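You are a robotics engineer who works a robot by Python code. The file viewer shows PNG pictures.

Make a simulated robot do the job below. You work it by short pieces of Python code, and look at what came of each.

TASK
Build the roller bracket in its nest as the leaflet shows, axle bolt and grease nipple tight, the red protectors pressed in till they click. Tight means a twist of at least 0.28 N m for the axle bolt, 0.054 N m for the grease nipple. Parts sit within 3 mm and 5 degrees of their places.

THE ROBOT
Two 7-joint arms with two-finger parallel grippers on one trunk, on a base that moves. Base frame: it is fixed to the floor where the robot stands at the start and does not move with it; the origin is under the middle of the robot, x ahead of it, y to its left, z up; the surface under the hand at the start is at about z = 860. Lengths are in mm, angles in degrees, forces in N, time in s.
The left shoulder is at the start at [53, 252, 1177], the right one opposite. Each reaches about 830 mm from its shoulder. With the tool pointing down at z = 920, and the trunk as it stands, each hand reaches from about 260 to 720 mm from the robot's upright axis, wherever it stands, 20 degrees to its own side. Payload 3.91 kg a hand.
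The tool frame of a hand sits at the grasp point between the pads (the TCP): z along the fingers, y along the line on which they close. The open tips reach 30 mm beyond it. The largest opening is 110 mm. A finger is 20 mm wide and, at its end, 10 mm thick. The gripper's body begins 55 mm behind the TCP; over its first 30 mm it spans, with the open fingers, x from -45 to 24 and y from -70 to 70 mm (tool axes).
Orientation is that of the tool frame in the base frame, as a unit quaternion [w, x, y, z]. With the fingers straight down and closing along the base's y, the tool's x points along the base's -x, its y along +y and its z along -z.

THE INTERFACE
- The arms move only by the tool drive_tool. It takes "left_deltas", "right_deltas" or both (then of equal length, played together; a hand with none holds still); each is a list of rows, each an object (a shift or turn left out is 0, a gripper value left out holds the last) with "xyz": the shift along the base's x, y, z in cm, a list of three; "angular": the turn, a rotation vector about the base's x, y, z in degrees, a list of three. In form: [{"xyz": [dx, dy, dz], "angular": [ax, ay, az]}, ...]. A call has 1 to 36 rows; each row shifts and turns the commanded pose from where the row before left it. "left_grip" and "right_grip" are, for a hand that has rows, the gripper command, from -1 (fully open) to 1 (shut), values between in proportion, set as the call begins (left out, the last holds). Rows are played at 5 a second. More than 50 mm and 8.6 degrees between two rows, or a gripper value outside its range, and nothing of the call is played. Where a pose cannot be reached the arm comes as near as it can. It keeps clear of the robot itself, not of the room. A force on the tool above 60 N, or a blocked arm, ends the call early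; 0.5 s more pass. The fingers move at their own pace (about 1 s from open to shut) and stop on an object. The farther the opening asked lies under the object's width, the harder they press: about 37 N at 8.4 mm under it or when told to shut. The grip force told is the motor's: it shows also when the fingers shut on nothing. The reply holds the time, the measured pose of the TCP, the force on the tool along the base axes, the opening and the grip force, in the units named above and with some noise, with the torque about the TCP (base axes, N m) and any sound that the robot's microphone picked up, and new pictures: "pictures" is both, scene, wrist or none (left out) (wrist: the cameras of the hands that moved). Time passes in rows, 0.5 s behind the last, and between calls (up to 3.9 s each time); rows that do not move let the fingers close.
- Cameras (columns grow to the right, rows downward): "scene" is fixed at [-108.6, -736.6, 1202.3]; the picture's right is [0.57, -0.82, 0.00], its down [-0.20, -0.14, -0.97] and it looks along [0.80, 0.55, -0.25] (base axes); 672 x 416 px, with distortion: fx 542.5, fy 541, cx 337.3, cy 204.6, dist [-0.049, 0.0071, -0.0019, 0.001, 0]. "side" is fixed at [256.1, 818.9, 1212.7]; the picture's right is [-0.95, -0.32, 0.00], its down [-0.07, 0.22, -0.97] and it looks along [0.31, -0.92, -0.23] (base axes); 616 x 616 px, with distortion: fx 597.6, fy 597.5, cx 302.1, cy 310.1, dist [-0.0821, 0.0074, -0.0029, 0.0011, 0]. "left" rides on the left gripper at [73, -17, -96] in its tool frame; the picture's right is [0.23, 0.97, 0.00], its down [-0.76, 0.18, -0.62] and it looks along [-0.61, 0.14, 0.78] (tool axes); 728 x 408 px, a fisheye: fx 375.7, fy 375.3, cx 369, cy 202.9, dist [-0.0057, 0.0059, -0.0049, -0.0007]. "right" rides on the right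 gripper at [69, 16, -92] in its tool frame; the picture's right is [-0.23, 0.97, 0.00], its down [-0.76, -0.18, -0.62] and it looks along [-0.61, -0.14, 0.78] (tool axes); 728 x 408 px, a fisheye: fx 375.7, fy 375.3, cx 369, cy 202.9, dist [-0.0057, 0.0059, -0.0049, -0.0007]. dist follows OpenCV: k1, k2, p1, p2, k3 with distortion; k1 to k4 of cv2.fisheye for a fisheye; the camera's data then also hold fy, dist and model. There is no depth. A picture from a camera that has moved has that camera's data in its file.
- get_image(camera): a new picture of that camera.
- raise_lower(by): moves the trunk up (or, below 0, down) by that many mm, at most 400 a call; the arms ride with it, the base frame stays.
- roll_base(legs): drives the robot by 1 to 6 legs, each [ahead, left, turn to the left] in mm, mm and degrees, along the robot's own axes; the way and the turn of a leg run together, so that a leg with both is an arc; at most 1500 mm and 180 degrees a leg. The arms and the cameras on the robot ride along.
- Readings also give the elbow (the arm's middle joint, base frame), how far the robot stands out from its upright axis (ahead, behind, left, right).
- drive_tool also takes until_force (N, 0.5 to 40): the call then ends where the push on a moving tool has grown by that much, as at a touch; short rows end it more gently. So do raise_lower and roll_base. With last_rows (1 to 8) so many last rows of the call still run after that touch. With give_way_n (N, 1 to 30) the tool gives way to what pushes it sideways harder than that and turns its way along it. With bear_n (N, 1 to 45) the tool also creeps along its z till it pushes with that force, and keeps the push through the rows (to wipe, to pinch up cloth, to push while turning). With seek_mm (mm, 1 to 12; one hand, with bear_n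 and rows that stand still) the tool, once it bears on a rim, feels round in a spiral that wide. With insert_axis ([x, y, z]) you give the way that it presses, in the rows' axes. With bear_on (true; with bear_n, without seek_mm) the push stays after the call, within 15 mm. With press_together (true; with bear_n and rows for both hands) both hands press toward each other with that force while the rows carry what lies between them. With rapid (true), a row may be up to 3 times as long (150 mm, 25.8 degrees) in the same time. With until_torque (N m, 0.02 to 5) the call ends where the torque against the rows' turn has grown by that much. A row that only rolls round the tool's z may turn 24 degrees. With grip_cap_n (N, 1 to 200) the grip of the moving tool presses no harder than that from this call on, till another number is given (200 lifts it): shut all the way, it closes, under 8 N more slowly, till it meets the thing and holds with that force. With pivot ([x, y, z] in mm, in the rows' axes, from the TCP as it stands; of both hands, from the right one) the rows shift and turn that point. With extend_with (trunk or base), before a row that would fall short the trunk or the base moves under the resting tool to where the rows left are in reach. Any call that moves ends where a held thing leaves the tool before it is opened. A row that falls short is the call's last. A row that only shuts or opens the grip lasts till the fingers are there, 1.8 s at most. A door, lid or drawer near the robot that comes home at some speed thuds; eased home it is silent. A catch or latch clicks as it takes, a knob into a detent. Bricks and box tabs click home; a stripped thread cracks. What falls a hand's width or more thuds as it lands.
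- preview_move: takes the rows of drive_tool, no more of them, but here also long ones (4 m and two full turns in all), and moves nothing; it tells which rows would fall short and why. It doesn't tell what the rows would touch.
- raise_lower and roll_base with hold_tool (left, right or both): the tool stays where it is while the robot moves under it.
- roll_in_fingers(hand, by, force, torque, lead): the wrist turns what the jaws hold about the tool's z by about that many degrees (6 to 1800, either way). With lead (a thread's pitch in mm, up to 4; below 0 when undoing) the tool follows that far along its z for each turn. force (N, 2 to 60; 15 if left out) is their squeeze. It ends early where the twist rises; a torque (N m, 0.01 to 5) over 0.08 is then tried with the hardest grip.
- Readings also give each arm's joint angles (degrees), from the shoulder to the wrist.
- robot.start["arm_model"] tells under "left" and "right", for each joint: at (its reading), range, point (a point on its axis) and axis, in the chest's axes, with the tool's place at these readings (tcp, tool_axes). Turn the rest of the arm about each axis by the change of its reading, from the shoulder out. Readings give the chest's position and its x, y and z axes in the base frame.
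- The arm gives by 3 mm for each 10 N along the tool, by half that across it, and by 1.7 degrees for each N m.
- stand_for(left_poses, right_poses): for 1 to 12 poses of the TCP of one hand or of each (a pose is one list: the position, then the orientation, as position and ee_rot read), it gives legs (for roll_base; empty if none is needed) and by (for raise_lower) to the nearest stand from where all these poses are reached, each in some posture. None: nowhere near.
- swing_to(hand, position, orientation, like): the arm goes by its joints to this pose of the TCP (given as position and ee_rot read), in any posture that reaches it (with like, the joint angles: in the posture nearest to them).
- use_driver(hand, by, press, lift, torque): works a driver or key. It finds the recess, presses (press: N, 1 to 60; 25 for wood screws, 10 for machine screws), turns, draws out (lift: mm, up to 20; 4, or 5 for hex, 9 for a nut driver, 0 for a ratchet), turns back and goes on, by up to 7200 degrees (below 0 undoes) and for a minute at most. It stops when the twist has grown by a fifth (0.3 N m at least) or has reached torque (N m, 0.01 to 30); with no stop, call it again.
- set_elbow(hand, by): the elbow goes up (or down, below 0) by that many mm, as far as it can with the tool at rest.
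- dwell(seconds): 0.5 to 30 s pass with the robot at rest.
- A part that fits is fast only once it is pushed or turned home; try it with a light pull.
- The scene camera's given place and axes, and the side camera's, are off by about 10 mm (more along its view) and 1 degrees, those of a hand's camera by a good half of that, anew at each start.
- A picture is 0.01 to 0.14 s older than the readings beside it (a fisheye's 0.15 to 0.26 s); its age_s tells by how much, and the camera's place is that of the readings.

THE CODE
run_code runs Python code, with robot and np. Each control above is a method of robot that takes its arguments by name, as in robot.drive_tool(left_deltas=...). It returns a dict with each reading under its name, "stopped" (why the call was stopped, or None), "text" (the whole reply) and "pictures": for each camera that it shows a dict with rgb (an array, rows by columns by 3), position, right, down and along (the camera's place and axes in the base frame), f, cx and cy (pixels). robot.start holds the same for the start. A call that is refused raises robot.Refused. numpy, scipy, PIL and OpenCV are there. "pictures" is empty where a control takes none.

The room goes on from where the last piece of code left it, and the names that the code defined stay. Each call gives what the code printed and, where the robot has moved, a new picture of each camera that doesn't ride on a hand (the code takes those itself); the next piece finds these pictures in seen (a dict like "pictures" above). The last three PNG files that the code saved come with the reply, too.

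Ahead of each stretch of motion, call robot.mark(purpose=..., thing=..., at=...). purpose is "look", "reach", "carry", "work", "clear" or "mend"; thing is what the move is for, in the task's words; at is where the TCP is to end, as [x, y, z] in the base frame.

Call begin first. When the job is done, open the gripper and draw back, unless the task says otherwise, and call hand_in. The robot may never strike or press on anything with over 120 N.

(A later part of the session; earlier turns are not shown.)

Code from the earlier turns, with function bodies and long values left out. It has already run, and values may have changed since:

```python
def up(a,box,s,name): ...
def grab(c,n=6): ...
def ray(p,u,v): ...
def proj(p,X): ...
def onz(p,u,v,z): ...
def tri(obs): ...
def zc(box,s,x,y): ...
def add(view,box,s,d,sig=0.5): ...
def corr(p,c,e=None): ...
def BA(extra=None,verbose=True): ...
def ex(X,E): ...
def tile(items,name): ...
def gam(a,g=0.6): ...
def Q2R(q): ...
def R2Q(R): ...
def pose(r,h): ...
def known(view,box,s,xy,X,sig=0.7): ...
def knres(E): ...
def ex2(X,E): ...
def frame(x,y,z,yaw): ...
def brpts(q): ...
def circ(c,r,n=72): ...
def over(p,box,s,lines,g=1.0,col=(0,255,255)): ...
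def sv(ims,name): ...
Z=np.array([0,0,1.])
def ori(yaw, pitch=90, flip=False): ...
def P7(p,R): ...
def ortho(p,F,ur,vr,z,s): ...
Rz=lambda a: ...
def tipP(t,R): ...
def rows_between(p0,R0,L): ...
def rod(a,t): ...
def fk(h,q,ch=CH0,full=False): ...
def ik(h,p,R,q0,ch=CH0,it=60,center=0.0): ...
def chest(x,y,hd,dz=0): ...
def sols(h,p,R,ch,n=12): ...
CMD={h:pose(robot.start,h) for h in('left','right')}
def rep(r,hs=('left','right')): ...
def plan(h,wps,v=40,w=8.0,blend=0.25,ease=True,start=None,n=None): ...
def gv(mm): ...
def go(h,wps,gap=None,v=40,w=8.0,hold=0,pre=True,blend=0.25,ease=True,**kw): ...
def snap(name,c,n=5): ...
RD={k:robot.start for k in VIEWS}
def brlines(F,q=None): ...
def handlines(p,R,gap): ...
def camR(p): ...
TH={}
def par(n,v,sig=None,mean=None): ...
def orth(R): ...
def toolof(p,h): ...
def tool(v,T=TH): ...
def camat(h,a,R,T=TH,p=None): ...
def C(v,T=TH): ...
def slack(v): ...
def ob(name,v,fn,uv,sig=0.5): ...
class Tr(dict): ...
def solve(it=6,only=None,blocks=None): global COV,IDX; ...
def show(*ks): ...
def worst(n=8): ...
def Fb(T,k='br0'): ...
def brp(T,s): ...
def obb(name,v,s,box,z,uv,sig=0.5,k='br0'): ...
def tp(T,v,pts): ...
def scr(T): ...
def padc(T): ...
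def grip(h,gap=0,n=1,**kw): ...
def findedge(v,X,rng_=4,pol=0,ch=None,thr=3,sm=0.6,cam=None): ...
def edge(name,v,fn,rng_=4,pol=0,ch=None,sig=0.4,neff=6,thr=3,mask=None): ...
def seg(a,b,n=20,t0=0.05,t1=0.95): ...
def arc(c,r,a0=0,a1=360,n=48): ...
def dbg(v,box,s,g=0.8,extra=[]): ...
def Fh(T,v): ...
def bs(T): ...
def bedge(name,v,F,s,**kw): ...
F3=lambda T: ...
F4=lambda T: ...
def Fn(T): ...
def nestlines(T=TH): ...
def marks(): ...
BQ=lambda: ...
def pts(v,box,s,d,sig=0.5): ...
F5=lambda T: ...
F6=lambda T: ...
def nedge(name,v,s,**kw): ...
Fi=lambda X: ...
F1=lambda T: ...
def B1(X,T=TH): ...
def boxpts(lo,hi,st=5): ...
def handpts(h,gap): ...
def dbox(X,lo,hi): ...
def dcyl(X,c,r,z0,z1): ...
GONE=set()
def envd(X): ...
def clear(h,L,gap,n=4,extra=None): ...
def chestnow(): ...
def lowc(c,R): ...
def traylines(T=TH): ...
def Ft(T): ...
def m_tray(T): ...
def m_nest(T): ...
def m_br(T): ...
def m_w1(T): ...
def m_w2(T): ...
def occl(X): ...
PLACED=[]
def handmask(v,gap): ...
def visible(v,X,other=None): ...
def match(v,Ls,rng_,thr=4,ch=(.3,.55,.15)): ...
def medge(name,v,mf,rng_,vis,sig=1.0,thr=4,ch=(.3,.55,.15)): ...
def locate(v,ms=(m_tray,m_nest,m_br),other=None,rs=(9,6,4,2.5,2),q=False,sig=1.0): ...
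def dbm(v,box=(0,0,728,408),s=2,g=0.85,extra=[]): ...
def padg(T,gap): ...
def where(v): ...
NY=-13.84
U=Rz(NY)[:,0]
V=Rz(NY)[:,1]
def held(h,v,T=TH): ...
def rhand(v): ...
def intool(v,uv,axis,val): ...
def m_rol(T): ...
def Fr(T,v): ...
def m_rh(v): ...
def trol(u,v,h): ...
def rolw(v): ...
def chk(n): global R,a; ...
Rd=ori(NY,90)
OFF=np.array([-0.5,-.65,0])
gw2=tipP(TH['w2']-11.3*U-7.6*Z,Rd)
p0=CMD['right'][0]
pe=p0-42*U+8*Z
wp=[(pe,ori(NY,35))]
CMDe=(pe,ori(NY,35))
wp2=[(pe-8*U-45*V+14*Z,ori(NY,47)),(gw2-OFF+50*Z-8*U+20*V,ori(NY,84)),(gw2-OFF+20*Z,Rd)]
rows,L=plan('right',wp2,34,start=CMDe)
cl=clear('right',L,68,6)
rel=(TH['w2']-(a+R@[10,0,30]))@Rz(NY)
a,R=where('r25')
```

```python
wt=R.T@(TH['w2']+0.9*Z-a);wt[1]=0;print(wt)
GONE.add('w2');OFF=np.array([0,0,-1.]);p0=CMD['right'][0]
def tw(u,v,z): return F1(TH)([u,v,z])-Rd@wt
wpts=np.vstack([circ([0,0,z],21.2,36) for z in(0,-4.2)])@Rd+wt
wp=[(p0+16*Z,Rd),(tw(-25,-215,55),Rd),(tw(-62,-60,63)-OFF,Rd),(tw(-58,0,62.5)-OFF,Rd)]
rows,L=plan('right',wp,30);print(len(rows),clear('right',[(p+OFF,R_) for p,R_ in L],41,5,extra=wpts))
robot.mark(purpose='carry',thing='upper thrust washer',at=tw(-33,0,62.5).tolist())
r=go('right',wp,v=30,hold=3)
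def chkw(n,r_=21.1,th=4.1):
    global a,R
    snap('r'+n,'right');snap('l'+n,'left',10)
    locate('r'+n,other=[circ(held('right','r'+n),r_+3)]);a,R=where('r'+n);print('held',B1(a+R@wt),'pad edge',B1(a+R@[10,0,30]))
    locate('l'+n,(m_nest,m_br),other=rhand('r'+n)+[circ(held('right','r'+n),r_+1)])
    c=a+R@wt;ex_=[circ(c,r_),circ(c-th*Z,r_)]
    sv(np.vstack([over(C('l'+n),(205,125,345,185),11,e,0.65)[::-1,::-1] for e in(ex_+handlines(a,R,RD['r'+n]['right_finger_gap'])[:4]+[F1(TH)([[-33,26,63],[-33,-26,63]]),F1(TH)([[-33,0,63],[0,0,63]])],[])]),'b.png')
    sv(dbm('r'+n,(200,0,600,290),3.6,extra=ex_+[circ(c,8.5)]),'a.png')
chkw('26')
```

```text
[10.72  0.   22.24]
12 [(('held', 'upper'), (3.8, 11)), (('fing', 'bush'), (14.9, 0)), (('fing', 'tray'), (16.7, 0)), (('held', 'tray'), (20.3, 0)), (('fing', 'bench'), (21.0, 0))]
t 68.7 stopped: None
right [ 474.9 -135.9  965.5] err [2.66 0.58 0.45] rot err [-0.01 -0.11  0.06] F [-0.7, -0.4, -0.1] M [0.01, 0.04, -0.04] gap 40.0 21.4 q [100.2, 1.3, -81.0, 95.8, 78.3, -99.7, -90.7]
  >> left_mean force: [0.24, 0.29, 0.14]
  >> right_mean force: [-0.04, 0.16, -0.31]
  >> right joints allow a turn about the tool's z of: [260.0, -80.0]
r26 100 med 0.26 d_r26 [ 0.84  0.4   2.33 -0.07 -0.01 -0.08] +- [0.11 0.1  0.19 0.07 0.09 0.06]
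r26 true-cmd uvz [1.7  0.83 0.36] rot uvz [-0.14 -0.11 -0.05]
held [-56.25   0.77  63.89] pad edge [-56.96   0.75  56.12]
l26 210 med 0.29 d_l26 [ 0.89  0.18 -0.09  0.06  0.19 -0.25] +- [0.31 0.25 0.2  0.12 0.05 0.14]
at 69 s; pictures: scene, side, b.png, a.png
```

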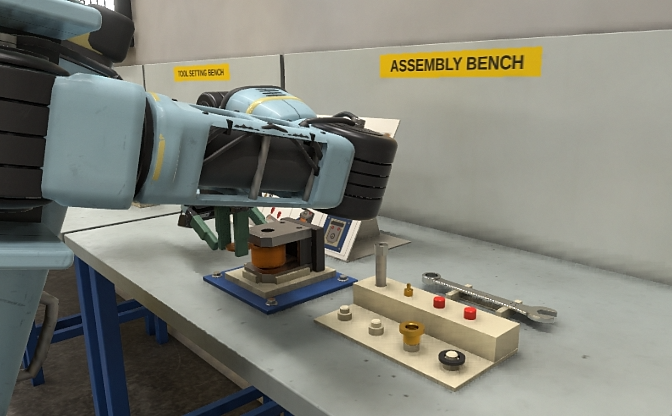

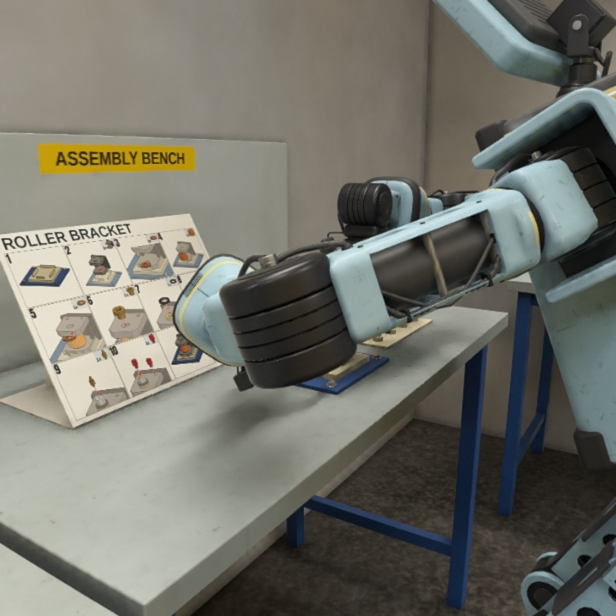

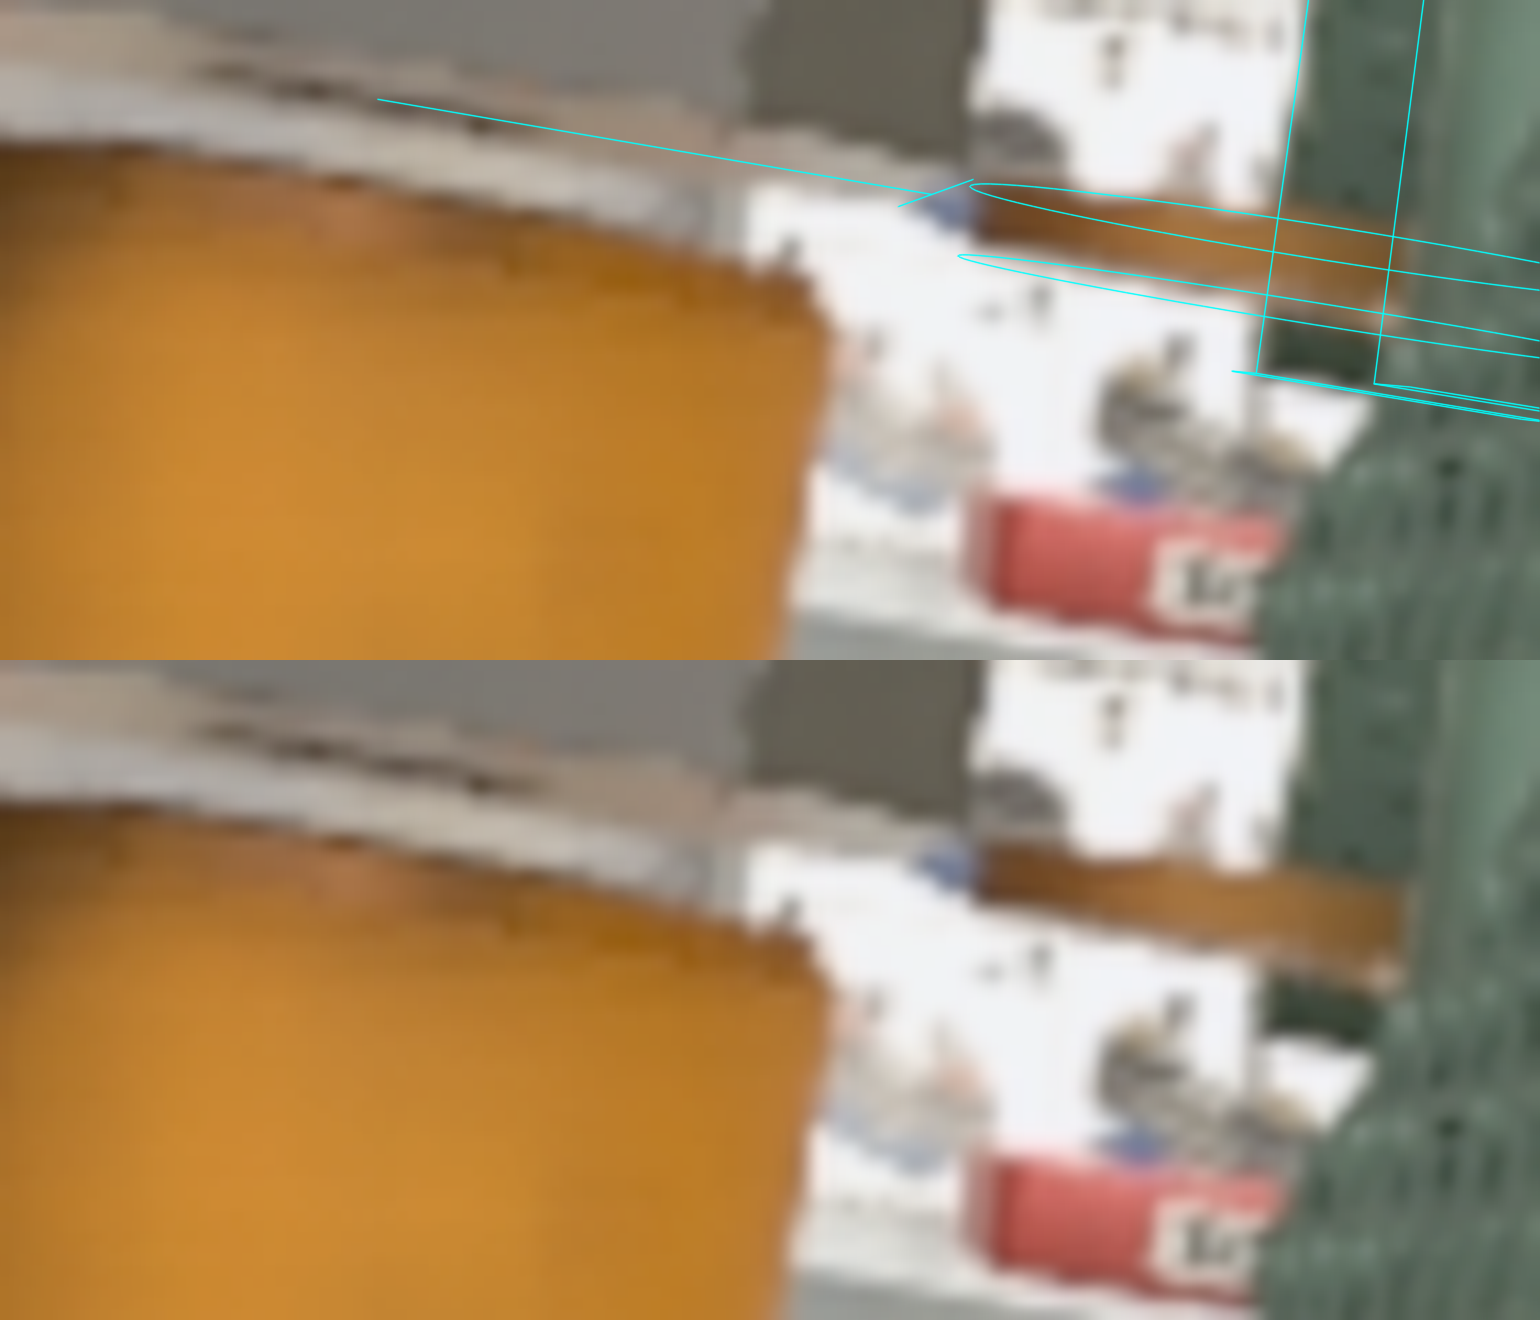

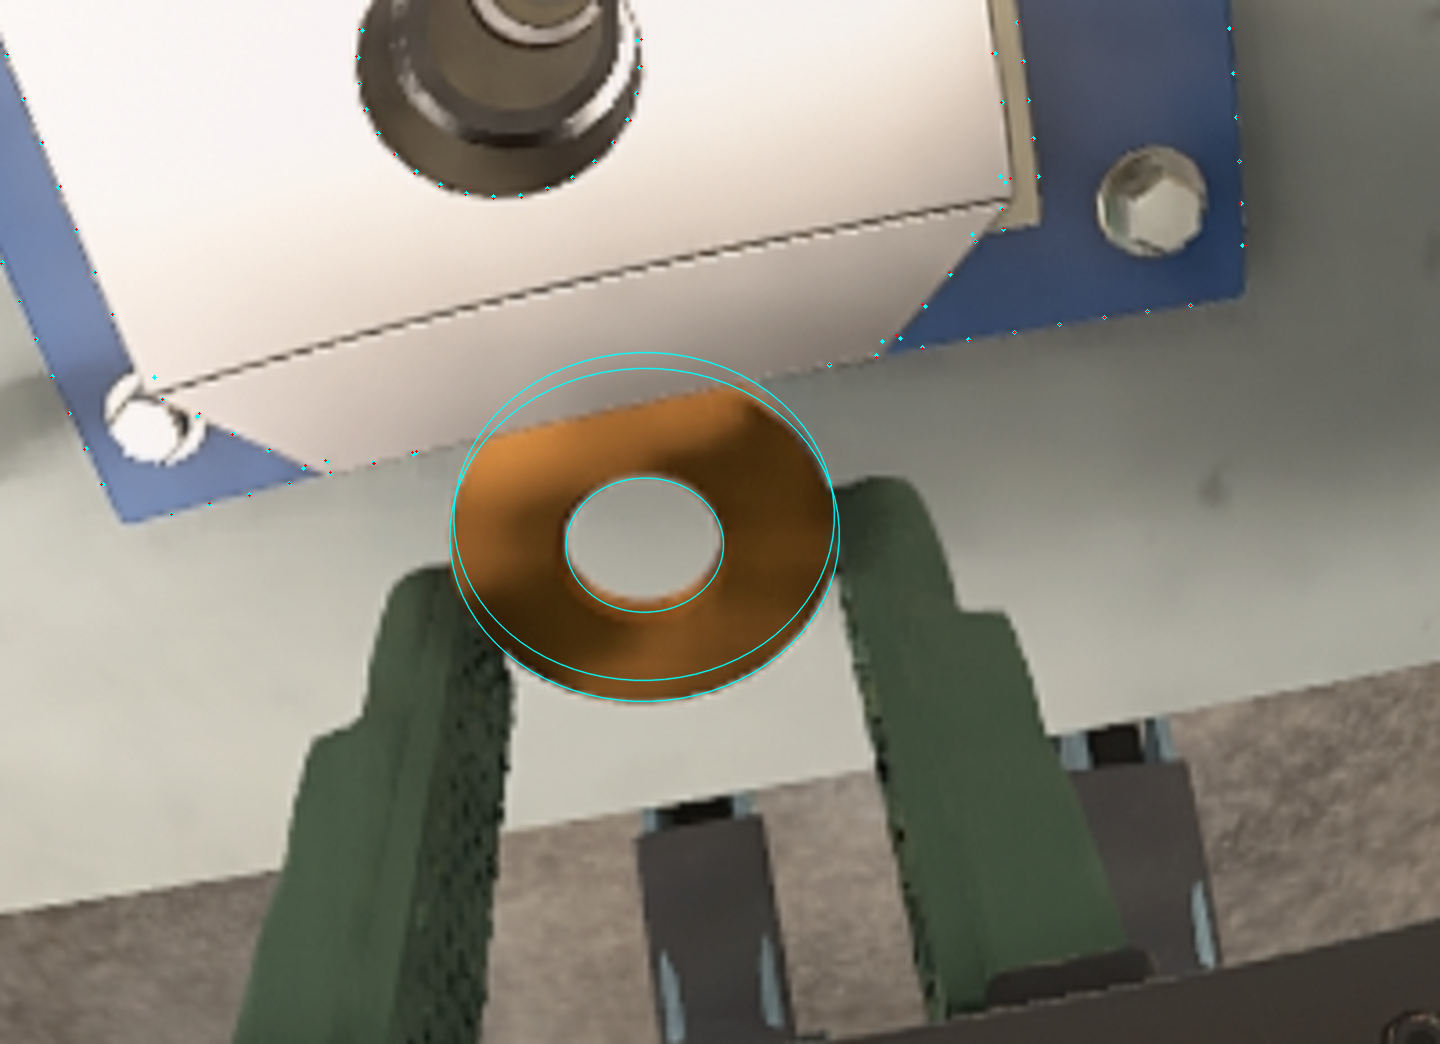

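```python
def zmeas(v,L,rg=3.5,thr=5,ch=(.3,.55,.15)):
    # height error of a model curve (bracket frame) against the nearest strong edge
    X=F1(TH)(L);o,n,ok=match(v,[X],rg,thr,ch);uv=proj(C(v),X);dz=((o-uv)*n).sum(1)/((proj(C(v),X+Z)-uv)*n).sum(1)
    return np.where(ok,L[:,2]+dz,np.nan)
def slotm(v,c,r_=21.1,th=3.9):
    for nm,L in[('w top',arc(c,r_,15,85,10)),('w bot',arc(c-th*Z,r_,-10,-80,10)),('tire',arc([-.4,.5,57.3],26.8,165,125,6)),('hub',arc([-.4,.5,57.8],17.9,140,40,8)),('ceil far',seg((-32,-27,63),(-20,-39.5,63),6)),('ceil near',seg((-32,27,63),(-20,39.5,63),6))]:
        print(nm,zmeas(v,L))
slotm('l26',B1(a+R@wt)+0.7*Z)
```

```text
w top [64.08 64.09 64.22 64.04 63.81 64.23 64.35 64.06 64.53 64.47]
w bot [61.01 60.75 60.55 60.69 60.82 60.75 60.69 60.41 60.48 60.34]
tire [57.11 57.   57.48 57.12 57.42 57.88]
hub [58.04 58.1  58.28 58.33 58.1  57.98 58.29 57.86]
ceil far [63.21 62.93 63.07 63.29 63.     nan]
ceil near [63.4  63.06 63.44 63.22 63.38 62.89]
at 69 s; pictures: none, as the robot has not moved
```

```python
p0=CMD['right'][0]
r=go('right',[(p0-2.0*Z-0.5*V,Rd),(p0-2.0*Z-0.5*V+6.5*U,Rd)],v=2.2,ease=False,blend=0.05,hold=3,until_force=2.5)
chkw('27');slotm('l27',B1(a+R@wt)+0.5*Z)
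```

```text
t 70.3 stopped: None
right [ 477.5 -138.1  962.2] err [-0.94  0.42 -0.85] rot err [-0.01 -0.11  0.06] F [-0.1, 0.1, -0.8] M [-0.03, -0.02, -0.04] gap 40.0 21.1 q [100.1, 1.4, -81.1, 94.8, 78.1, -99.4, -91.8]
  >> left_mean force: [0.1, 0.07, -0.17]
  >> right_mean force: [0.09, 0.02, -0.2]
  >> right joints allow a turn about the tool's z of: [270.0, -80.0]
r27 107 med 0.34 d_r27 [ 0.19 -0.13  1.14 -0.07 -0.06 -0.14] +- [0.1  0.09 0.16 0.06 0.1  0.06]
r27 true-cmd uvz [0.73 0.23 0.28] rot uvz [-0.11 -0.16 -0.03]
held [-50.71  -0.32  61.81] pad edge [-51.41  -0.33  54.05]
l27 203 med 0.24 d_l27 [ 1.04  0.37 -0.05  0.13  0.18 -0.34] +- [0.32 0.25 0.2  0.12 0.05 0.14]
w top [62.06 62.07 62.13 62.25 61.77 62.08 61.9  62.02 62.61 62.37]
w bot [58.35 58.22 58.28 58.48 58.62 58.35 58.69 58.69 58.62 58.14]
tire [56.99 56.87 57.36 57.06 57.53 57.88]
hub [57.92 58.04 58.22 58.33 58.16 57.92 58.16 57.8 ]
ceil far [62.86 62.78 62.86 63.15 62.78   nan]
ceil near [63.11 62.94 63.33 63.16 63.27 62.89]
at 70 s; pictures: scene, side, b.png, a.png
```

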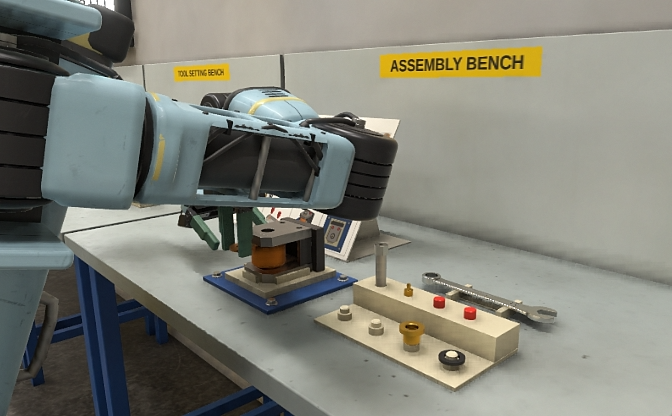

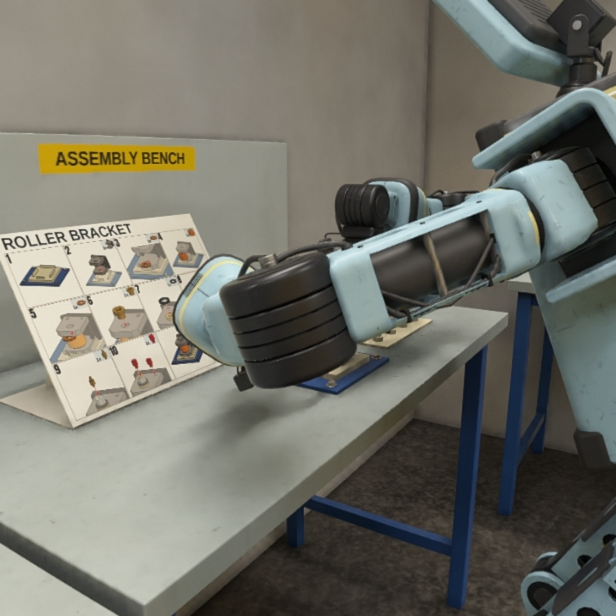

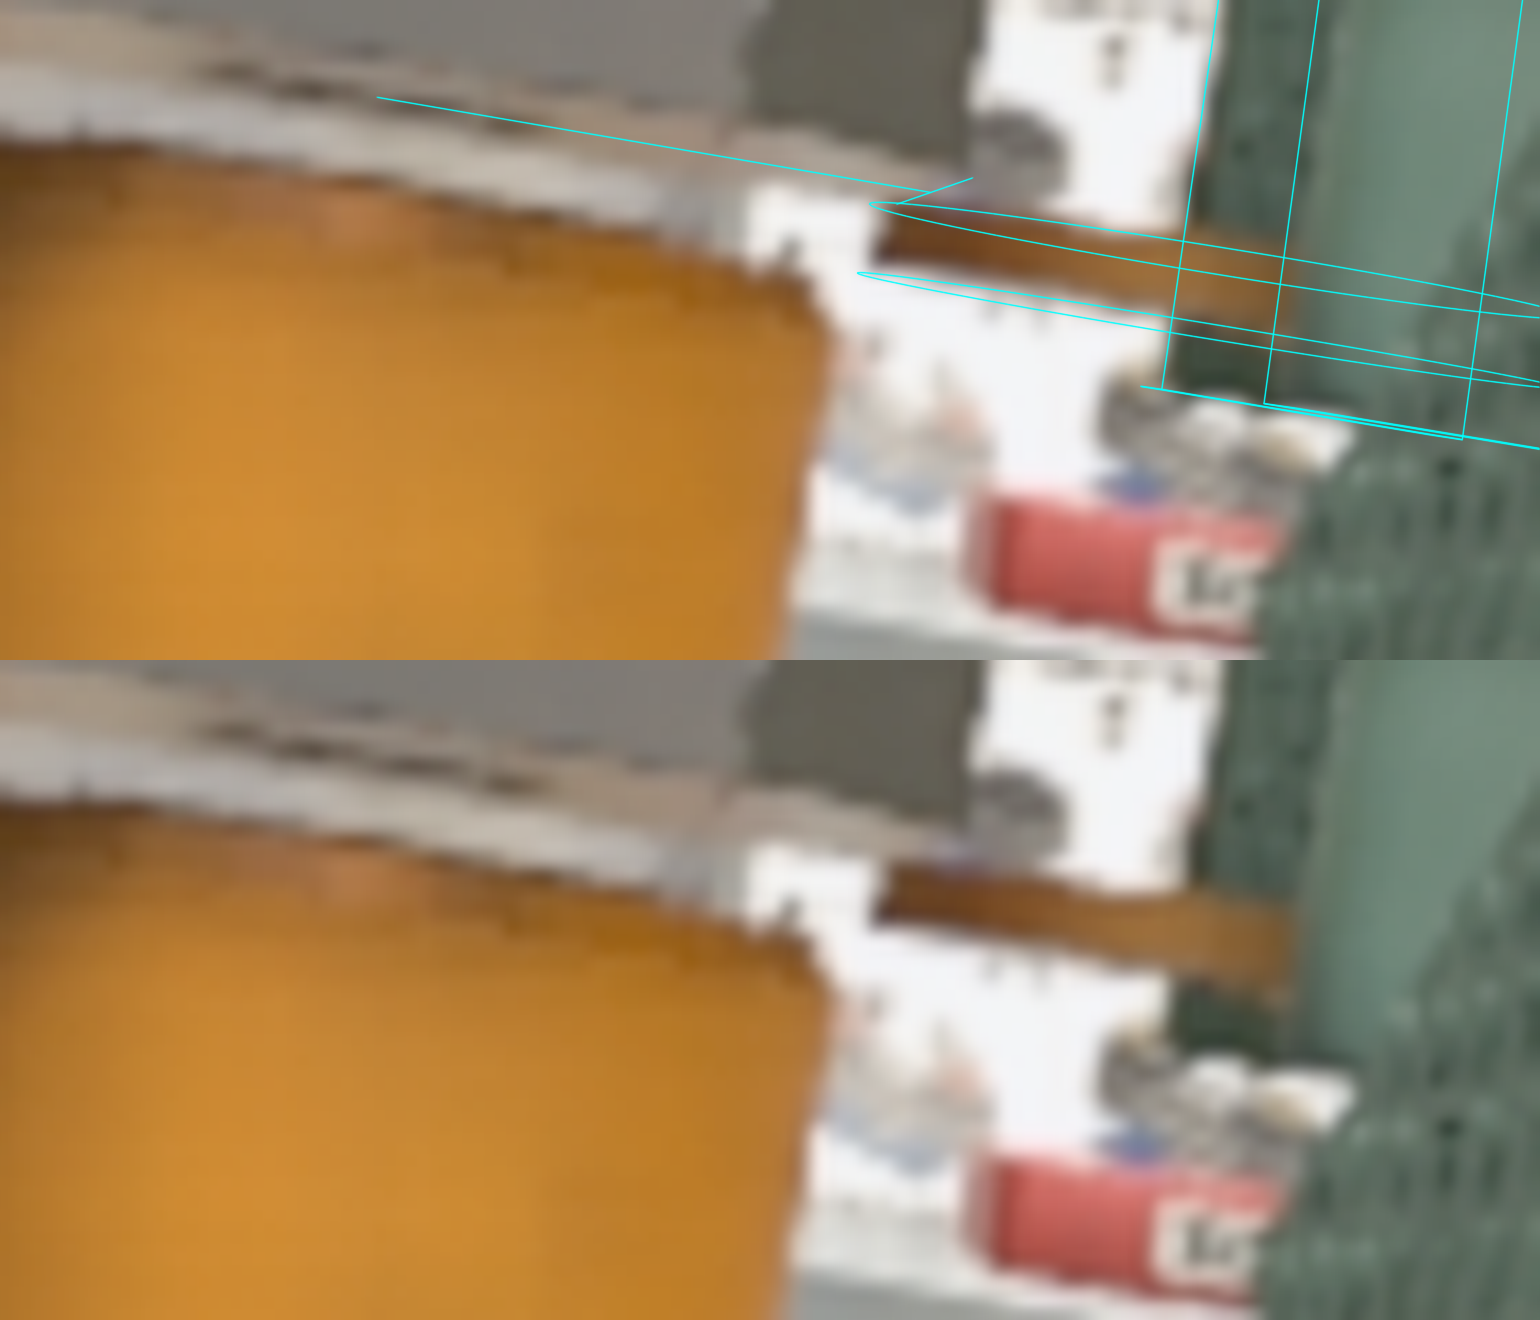

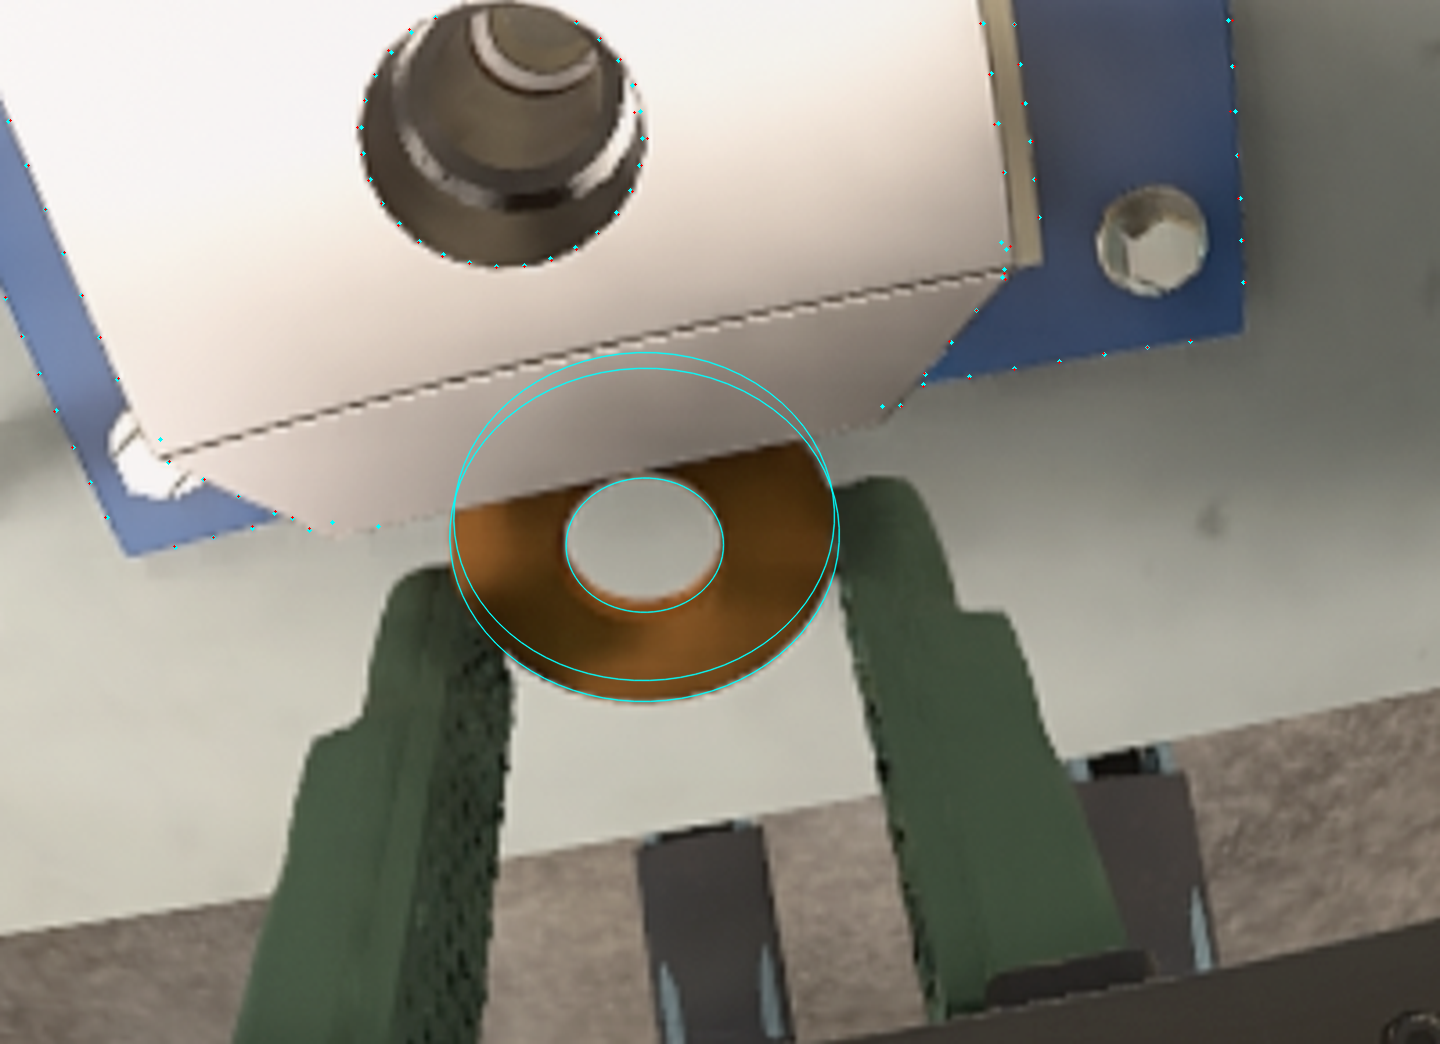

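```python
p0=CMD['right'][0]
r=go('right',[(p0+0.45*Z+0.4*V+1.0*U,Rd),(p0+0.45*Z+0.4*V+17.6*U,Rd)],v=3,blend=0.05,hold=3,until_force=2.0)
chkw('28');slotm('l28',B1(a+R@wt)+0.5*Z)
```

```text
t 72.7 stopped: None
right [ 496.3 -142.5  964. ] err [ 0.68 -0.16  0.5 ] rot err [-0.01 -0.11  0.06] F [0.3, 0.1, -1.1] M [0.0, 0.02, -0.01] gap 40.0 21.2 q [100.6, 0.9, -80.8, 90.9, 77.9, -99.0, -95.1]
  >> left_mean force: [0.15, -0.03, 0.5]
  >> right_mean force: [-0.16, 0.27, -0.37]
  >> right joints allow a turn about the tool's z of: [270.0, -70.0]
r28 106 med 0.17 d_r28 [-1.22  0.29  1.67 -0.08  0.05 -0.01] +- [0.11 0.08 0.15 0.06 0.11 0.07]
r28 true-cmd uvz [1.19 0.51 0.66] rot uvz [-0.11 -0.14  0.01]
held [-32.65   0.36  62.64] pad edge [-33.35   0.35  54.87]
l28 186 med 0.26 d_l28 [ 0.99  0.28 -0.07  0.1   0.19 -0.26] +- [0.34 0.26 0.21 0.12 0.06 0.14]
w top [62.82 62.77 62.9  64.59 64.34 64.68 62.9  62.67 62.85 62.5 ]
w bot [58.46 59.5  59.44 59.64 59.31 59.38 59.51 59.52 59.59 59.17]
tire [58.35 56.63 57.   56.94 58.47 58.63]
hub [58.89 58.04 58.22 58.33 57.98 57.98 58.22 57.86]
ceil far [65.21 65.01 65.17 65.41 65.28   nan]
ceil near [  nan 62.16 62.33 62.01 63.49 61.87]
at 73 s; pictures: scene, side, b.png, a.png
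```

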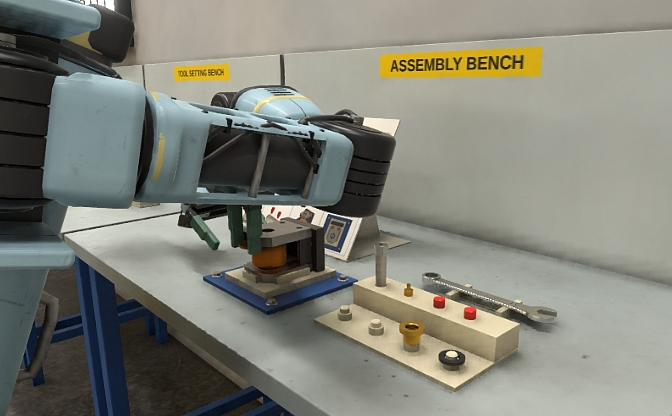

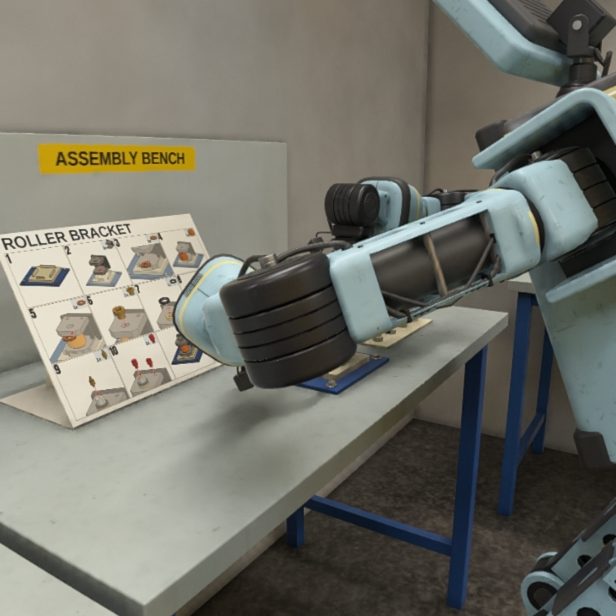

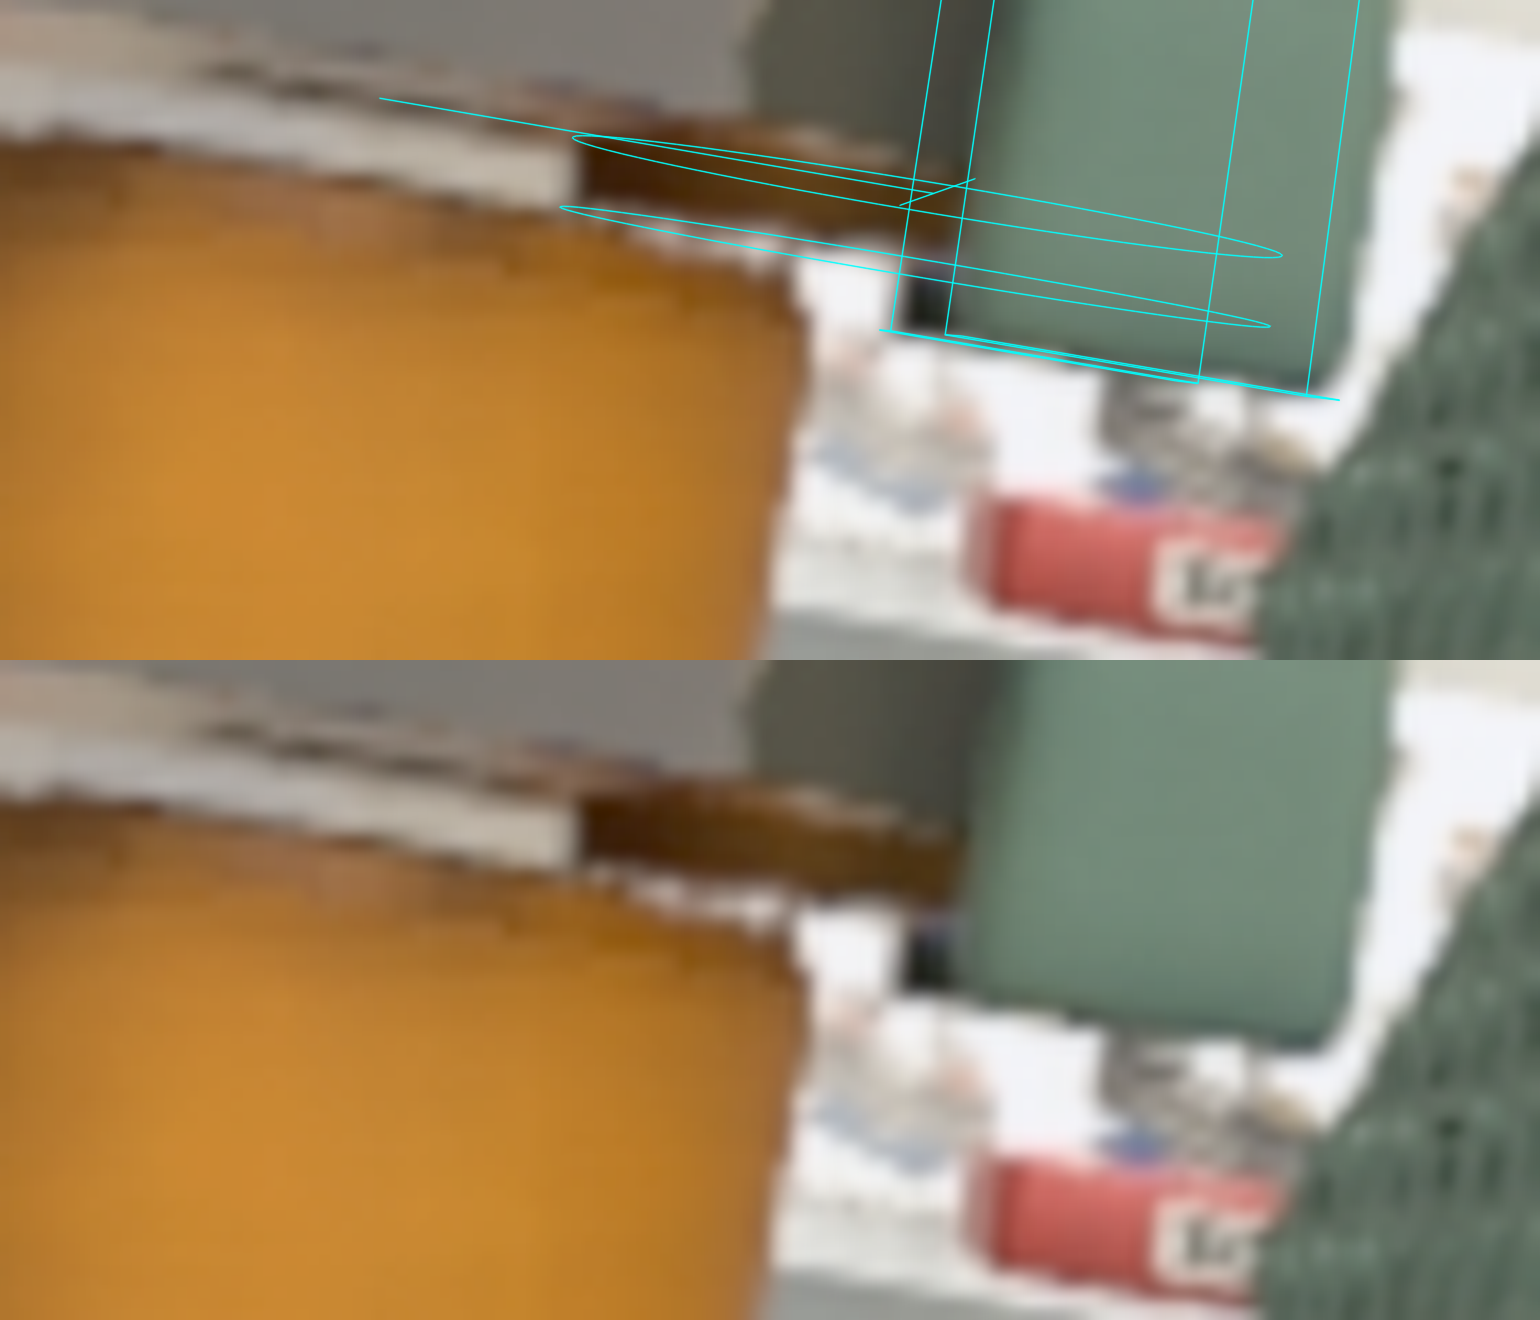

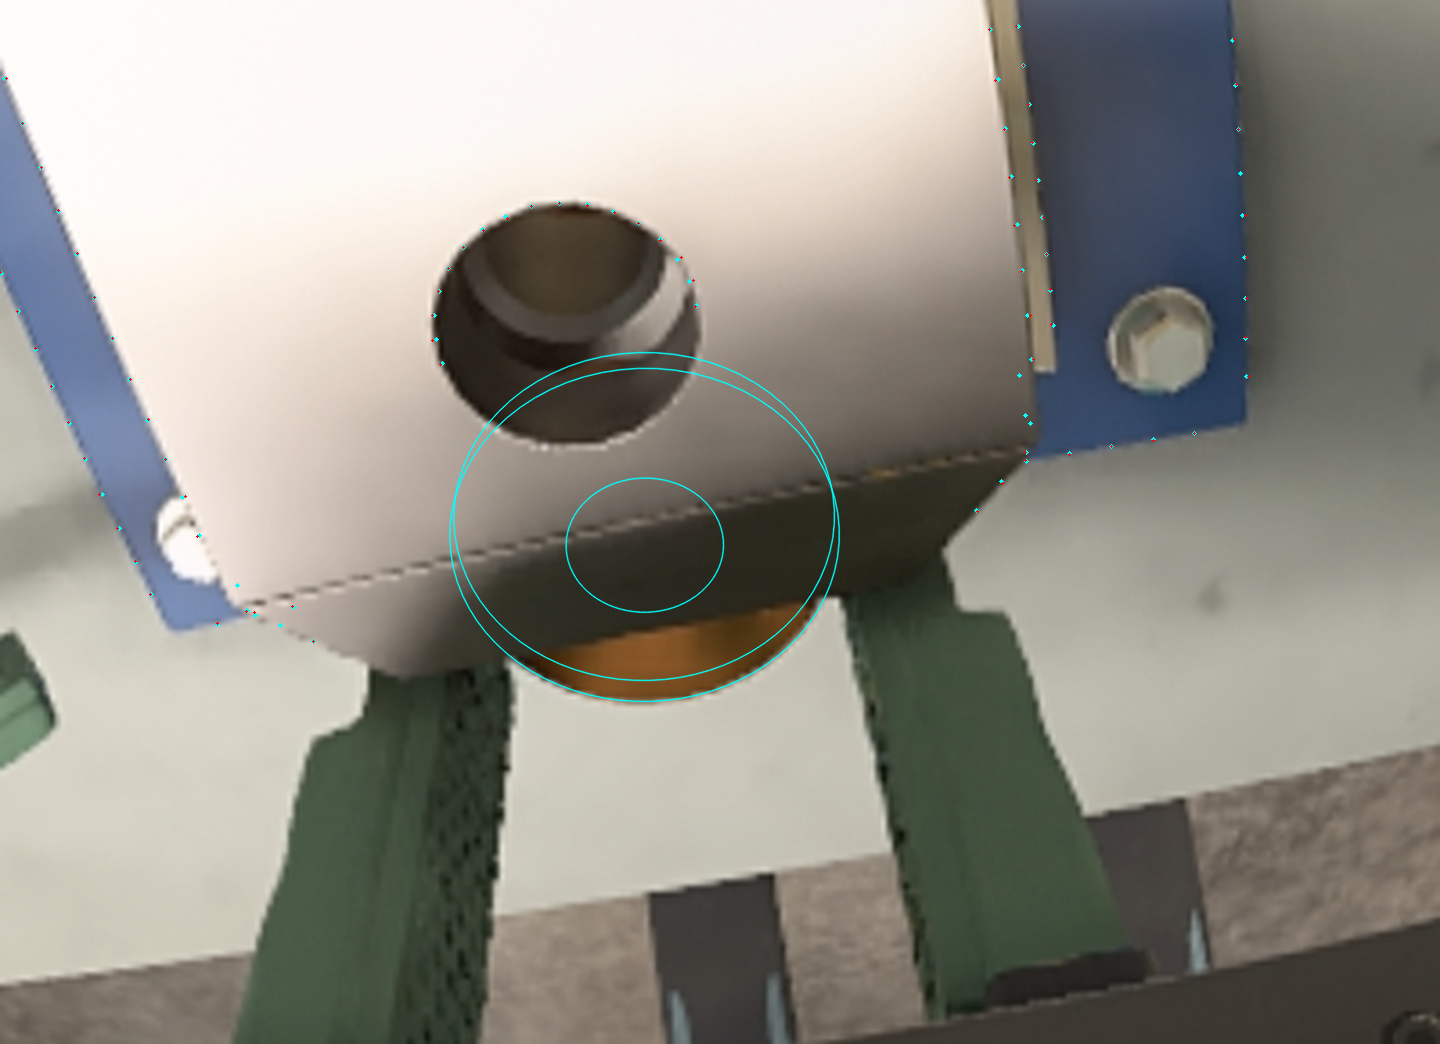

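```python
def sil(v,c,r_,z0,z1,n=10):
    o=B1(C(v)['position'])[:2]-c[:2];d=np.linalg.norm(o);b=np.arctan2(o[1],o[0]);al=np.arccos(r_/d)
    return [seg((c[0]+r_*np.cos(t),c[1]+r_*np.sin(t),z0),(c[0]+r_*np.cos(t),c[1]+r_*np.sin(t),z1),n) for t in(b+al,b-al)]
def umeas(v,L,rg=4,ch=(.3,.55,.15),thr=2,dirn=None):
    X=F1(TH)(L);o,n,ok=match(v,[X],rg,thr,ch);uv=proj(C(v),X);d=((o-uv)*n).sum(1)/((proj(C(v),X+(U if dirn is None else dirn))-uv)*n).sum(1)
    return round(float(np.median(d[ok])),2) if ok.any() else None
def stack(v):
    print(v,'roller front/back',[umeas(v,L) for L in sil(v,np.zeros(3),28.6,28,50)],'lower washer',[umeas(v,L) for L in sil(v,np.zeros(3),21.1,17,19.5,4)])
for v in('l24','l26','l27','l28'): stack(v)
def holeview(v,cs,s=9):
    c=proj(C(v),F1(TH)([0,0,72]))[0].astype(int);return over(C(v),(c[0]-45,max(0,c[1]-45),c[0]+45,max(0,c[1]-45)+90),s,[F1(TH)(circ(*k)) for k in cs],0.5)
cs=[([0,0,78.4],11.4),([0,0,63],11.3),([0,0,58.1],10.3),([0,0,56],8.3)]
sv([holeview('r27',cs,8),holeview('r28',cs,8)],'a.png')
sv([over(C(v),(250,85,375,200),6,[],0.6)[::-1,::-1] for v in('l27','l28')],'b.png')
```

```text
l24 roller front/back [-0.22, 0.2] lower washer [0.13, -0.16]
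l26 roller front/back [-0.51, 1.07] lower washer [0.0, -0.39]
l27 roller front/back [-0.61, 1.11] lower washer [-0.16, -0.39]
l28 roller front/back [0.83, 1.76] lower washer [0.03, -0.23]
at 73 s; pictures: a.png, b.png
```

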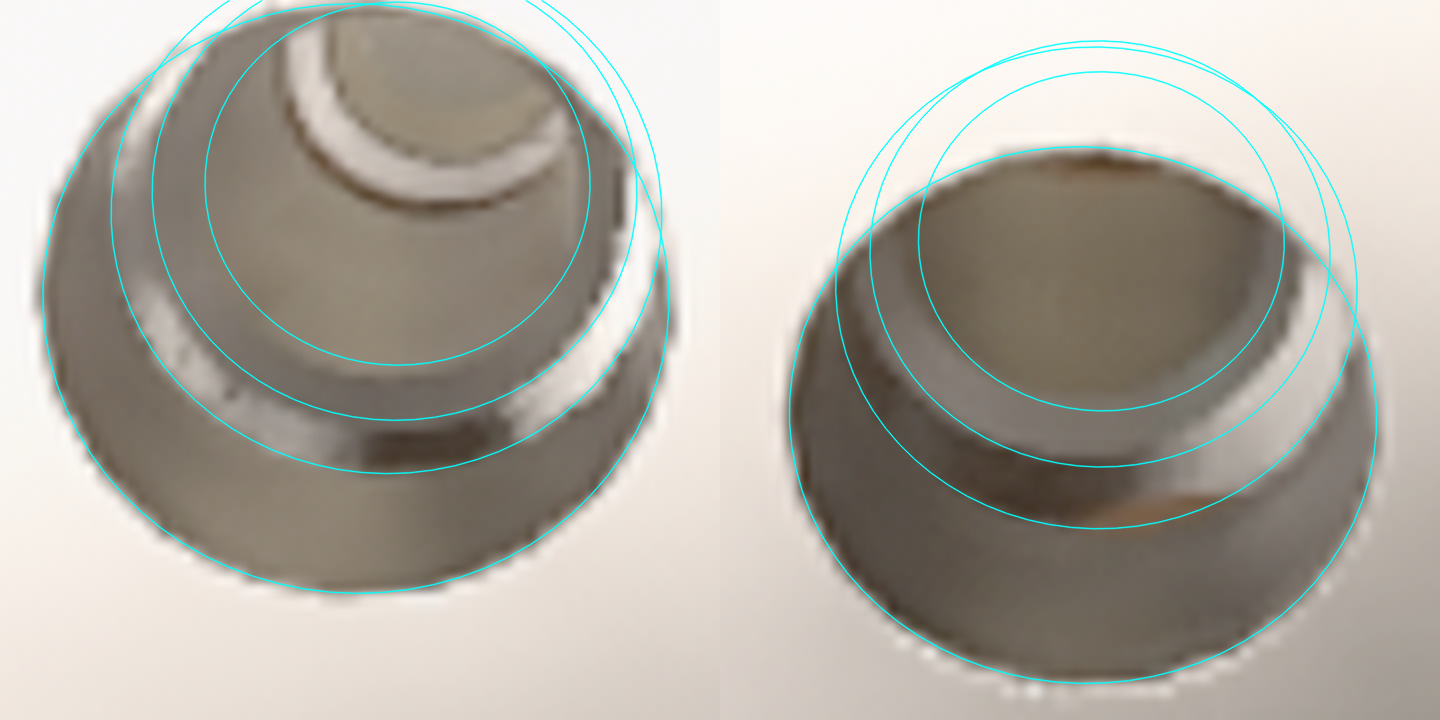

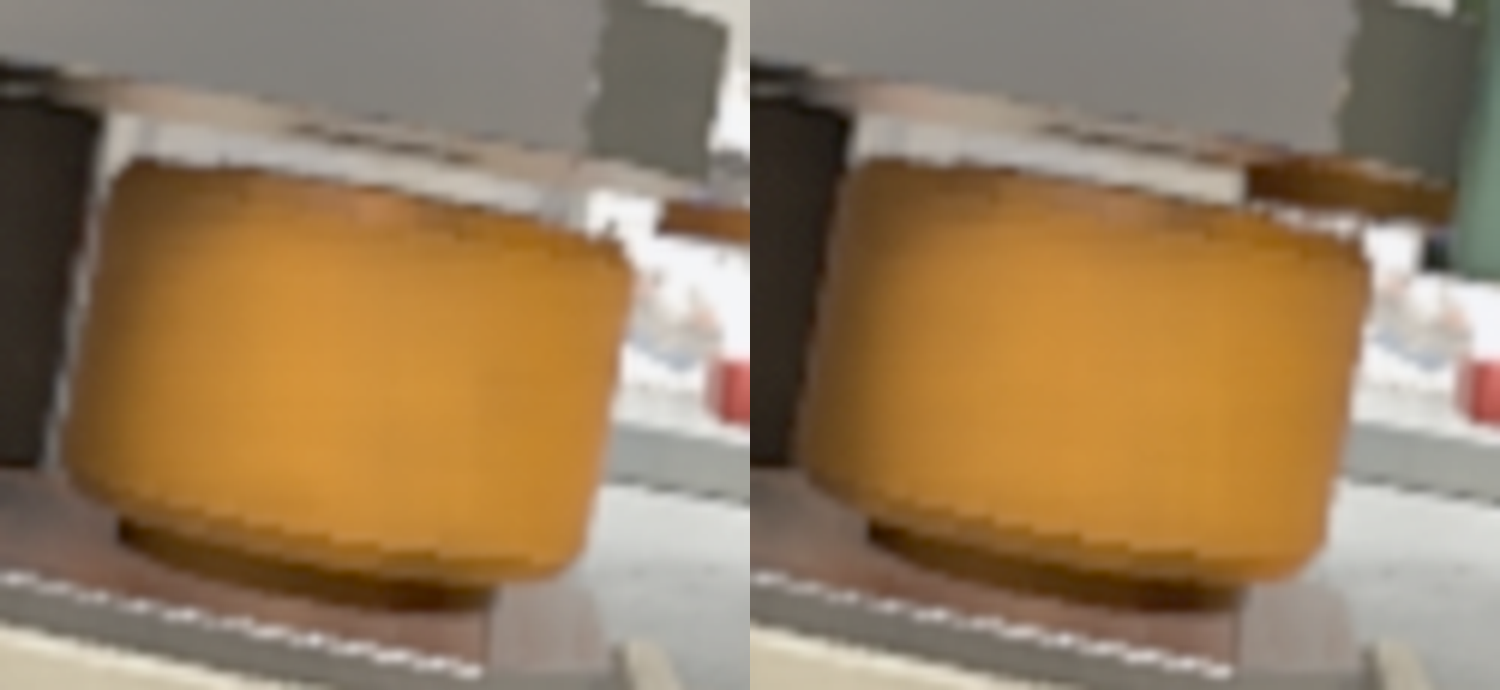

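```python
p0=CMD['right'][0]
robot.mark(purpose='reach',thing='rim of the upper thrust washer',at=(p0-21.5*U-1.0*Z).tolist())
rows,L=plan('right',[(p0-21.5*U-1.0*Z-0.3*V,Rd)],12)
r=robot.drive_tool(right_deltas=[{'xyz':[0,0,0]}]*2+rows+[{'xyz':[0,0,0]}]*2,right_grip=gv(49));CMD['right']=L[-1];rep(r,['right'])
chkw('29');stack('l29')
c=np.array([-32.6,0.3,62.0])
print(zmeas('l29',arc(c-3.9*Z,21.1,-70,-165,12)),zmeas('l29',arc(c-0.5*Z,21.1,95,165,8)),umeas('l29',seg((-11.5,0,59.5),(-11.5,0,62),4)))
```

```text
t 74.7 stopped: None
right [ 475.7 -137.7  962.3] err [ 1.03 -0.21 -0.2 ] rot err [-0.01 -0.11  0.06] F [0.4, 0.3, -0.2] M [-0.02, 0.01, 0.03] gap 49.3 0.1 q [100.7, 1.5, -81.9, 95.5, 78.7, -98.8, -91.0]
  >> left_mean force: [0.1, 0.07, 0.34]
  >> right_mean force: [-0.31, -0.03, 0.17]
  >> right joints allow a turn about the tool's z of: [270.0, -80.0]
r29 98 med 0.28 d_r29 [ 0.17  0.64  0.9  -0.08 -0.02 -0.2 ] +- [0.11 0.1  0.18 0.07 0.1  0.06]
r29 true-cmd uvz [1.4  0.31 0.34] rot uvz [-0.11 -0.08 -0.02]
held [-53.96  -0.14  61.31] pad edge [-54.67  -0.15  53.54]
l29 209 med 0.28 d_l29 [ 0.94  0.39  0.04  0.17  0.16 -0.33] +- [0.31 0.25 0.2  0.12 0.05 0.14]
l29 roller front/back [0.67, 1.56] lower washer [-0.23, -0.39]
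[58.24 56.92 56.37 56.02   nan 60.23 59.74 59.59 59.18 58.5  58.69   nan] [60.63 62.08   nan 60.73 60.36 59.98   nan   nan] -0.93
at 75 s; pictures: scene, side, b.png, a.png
```

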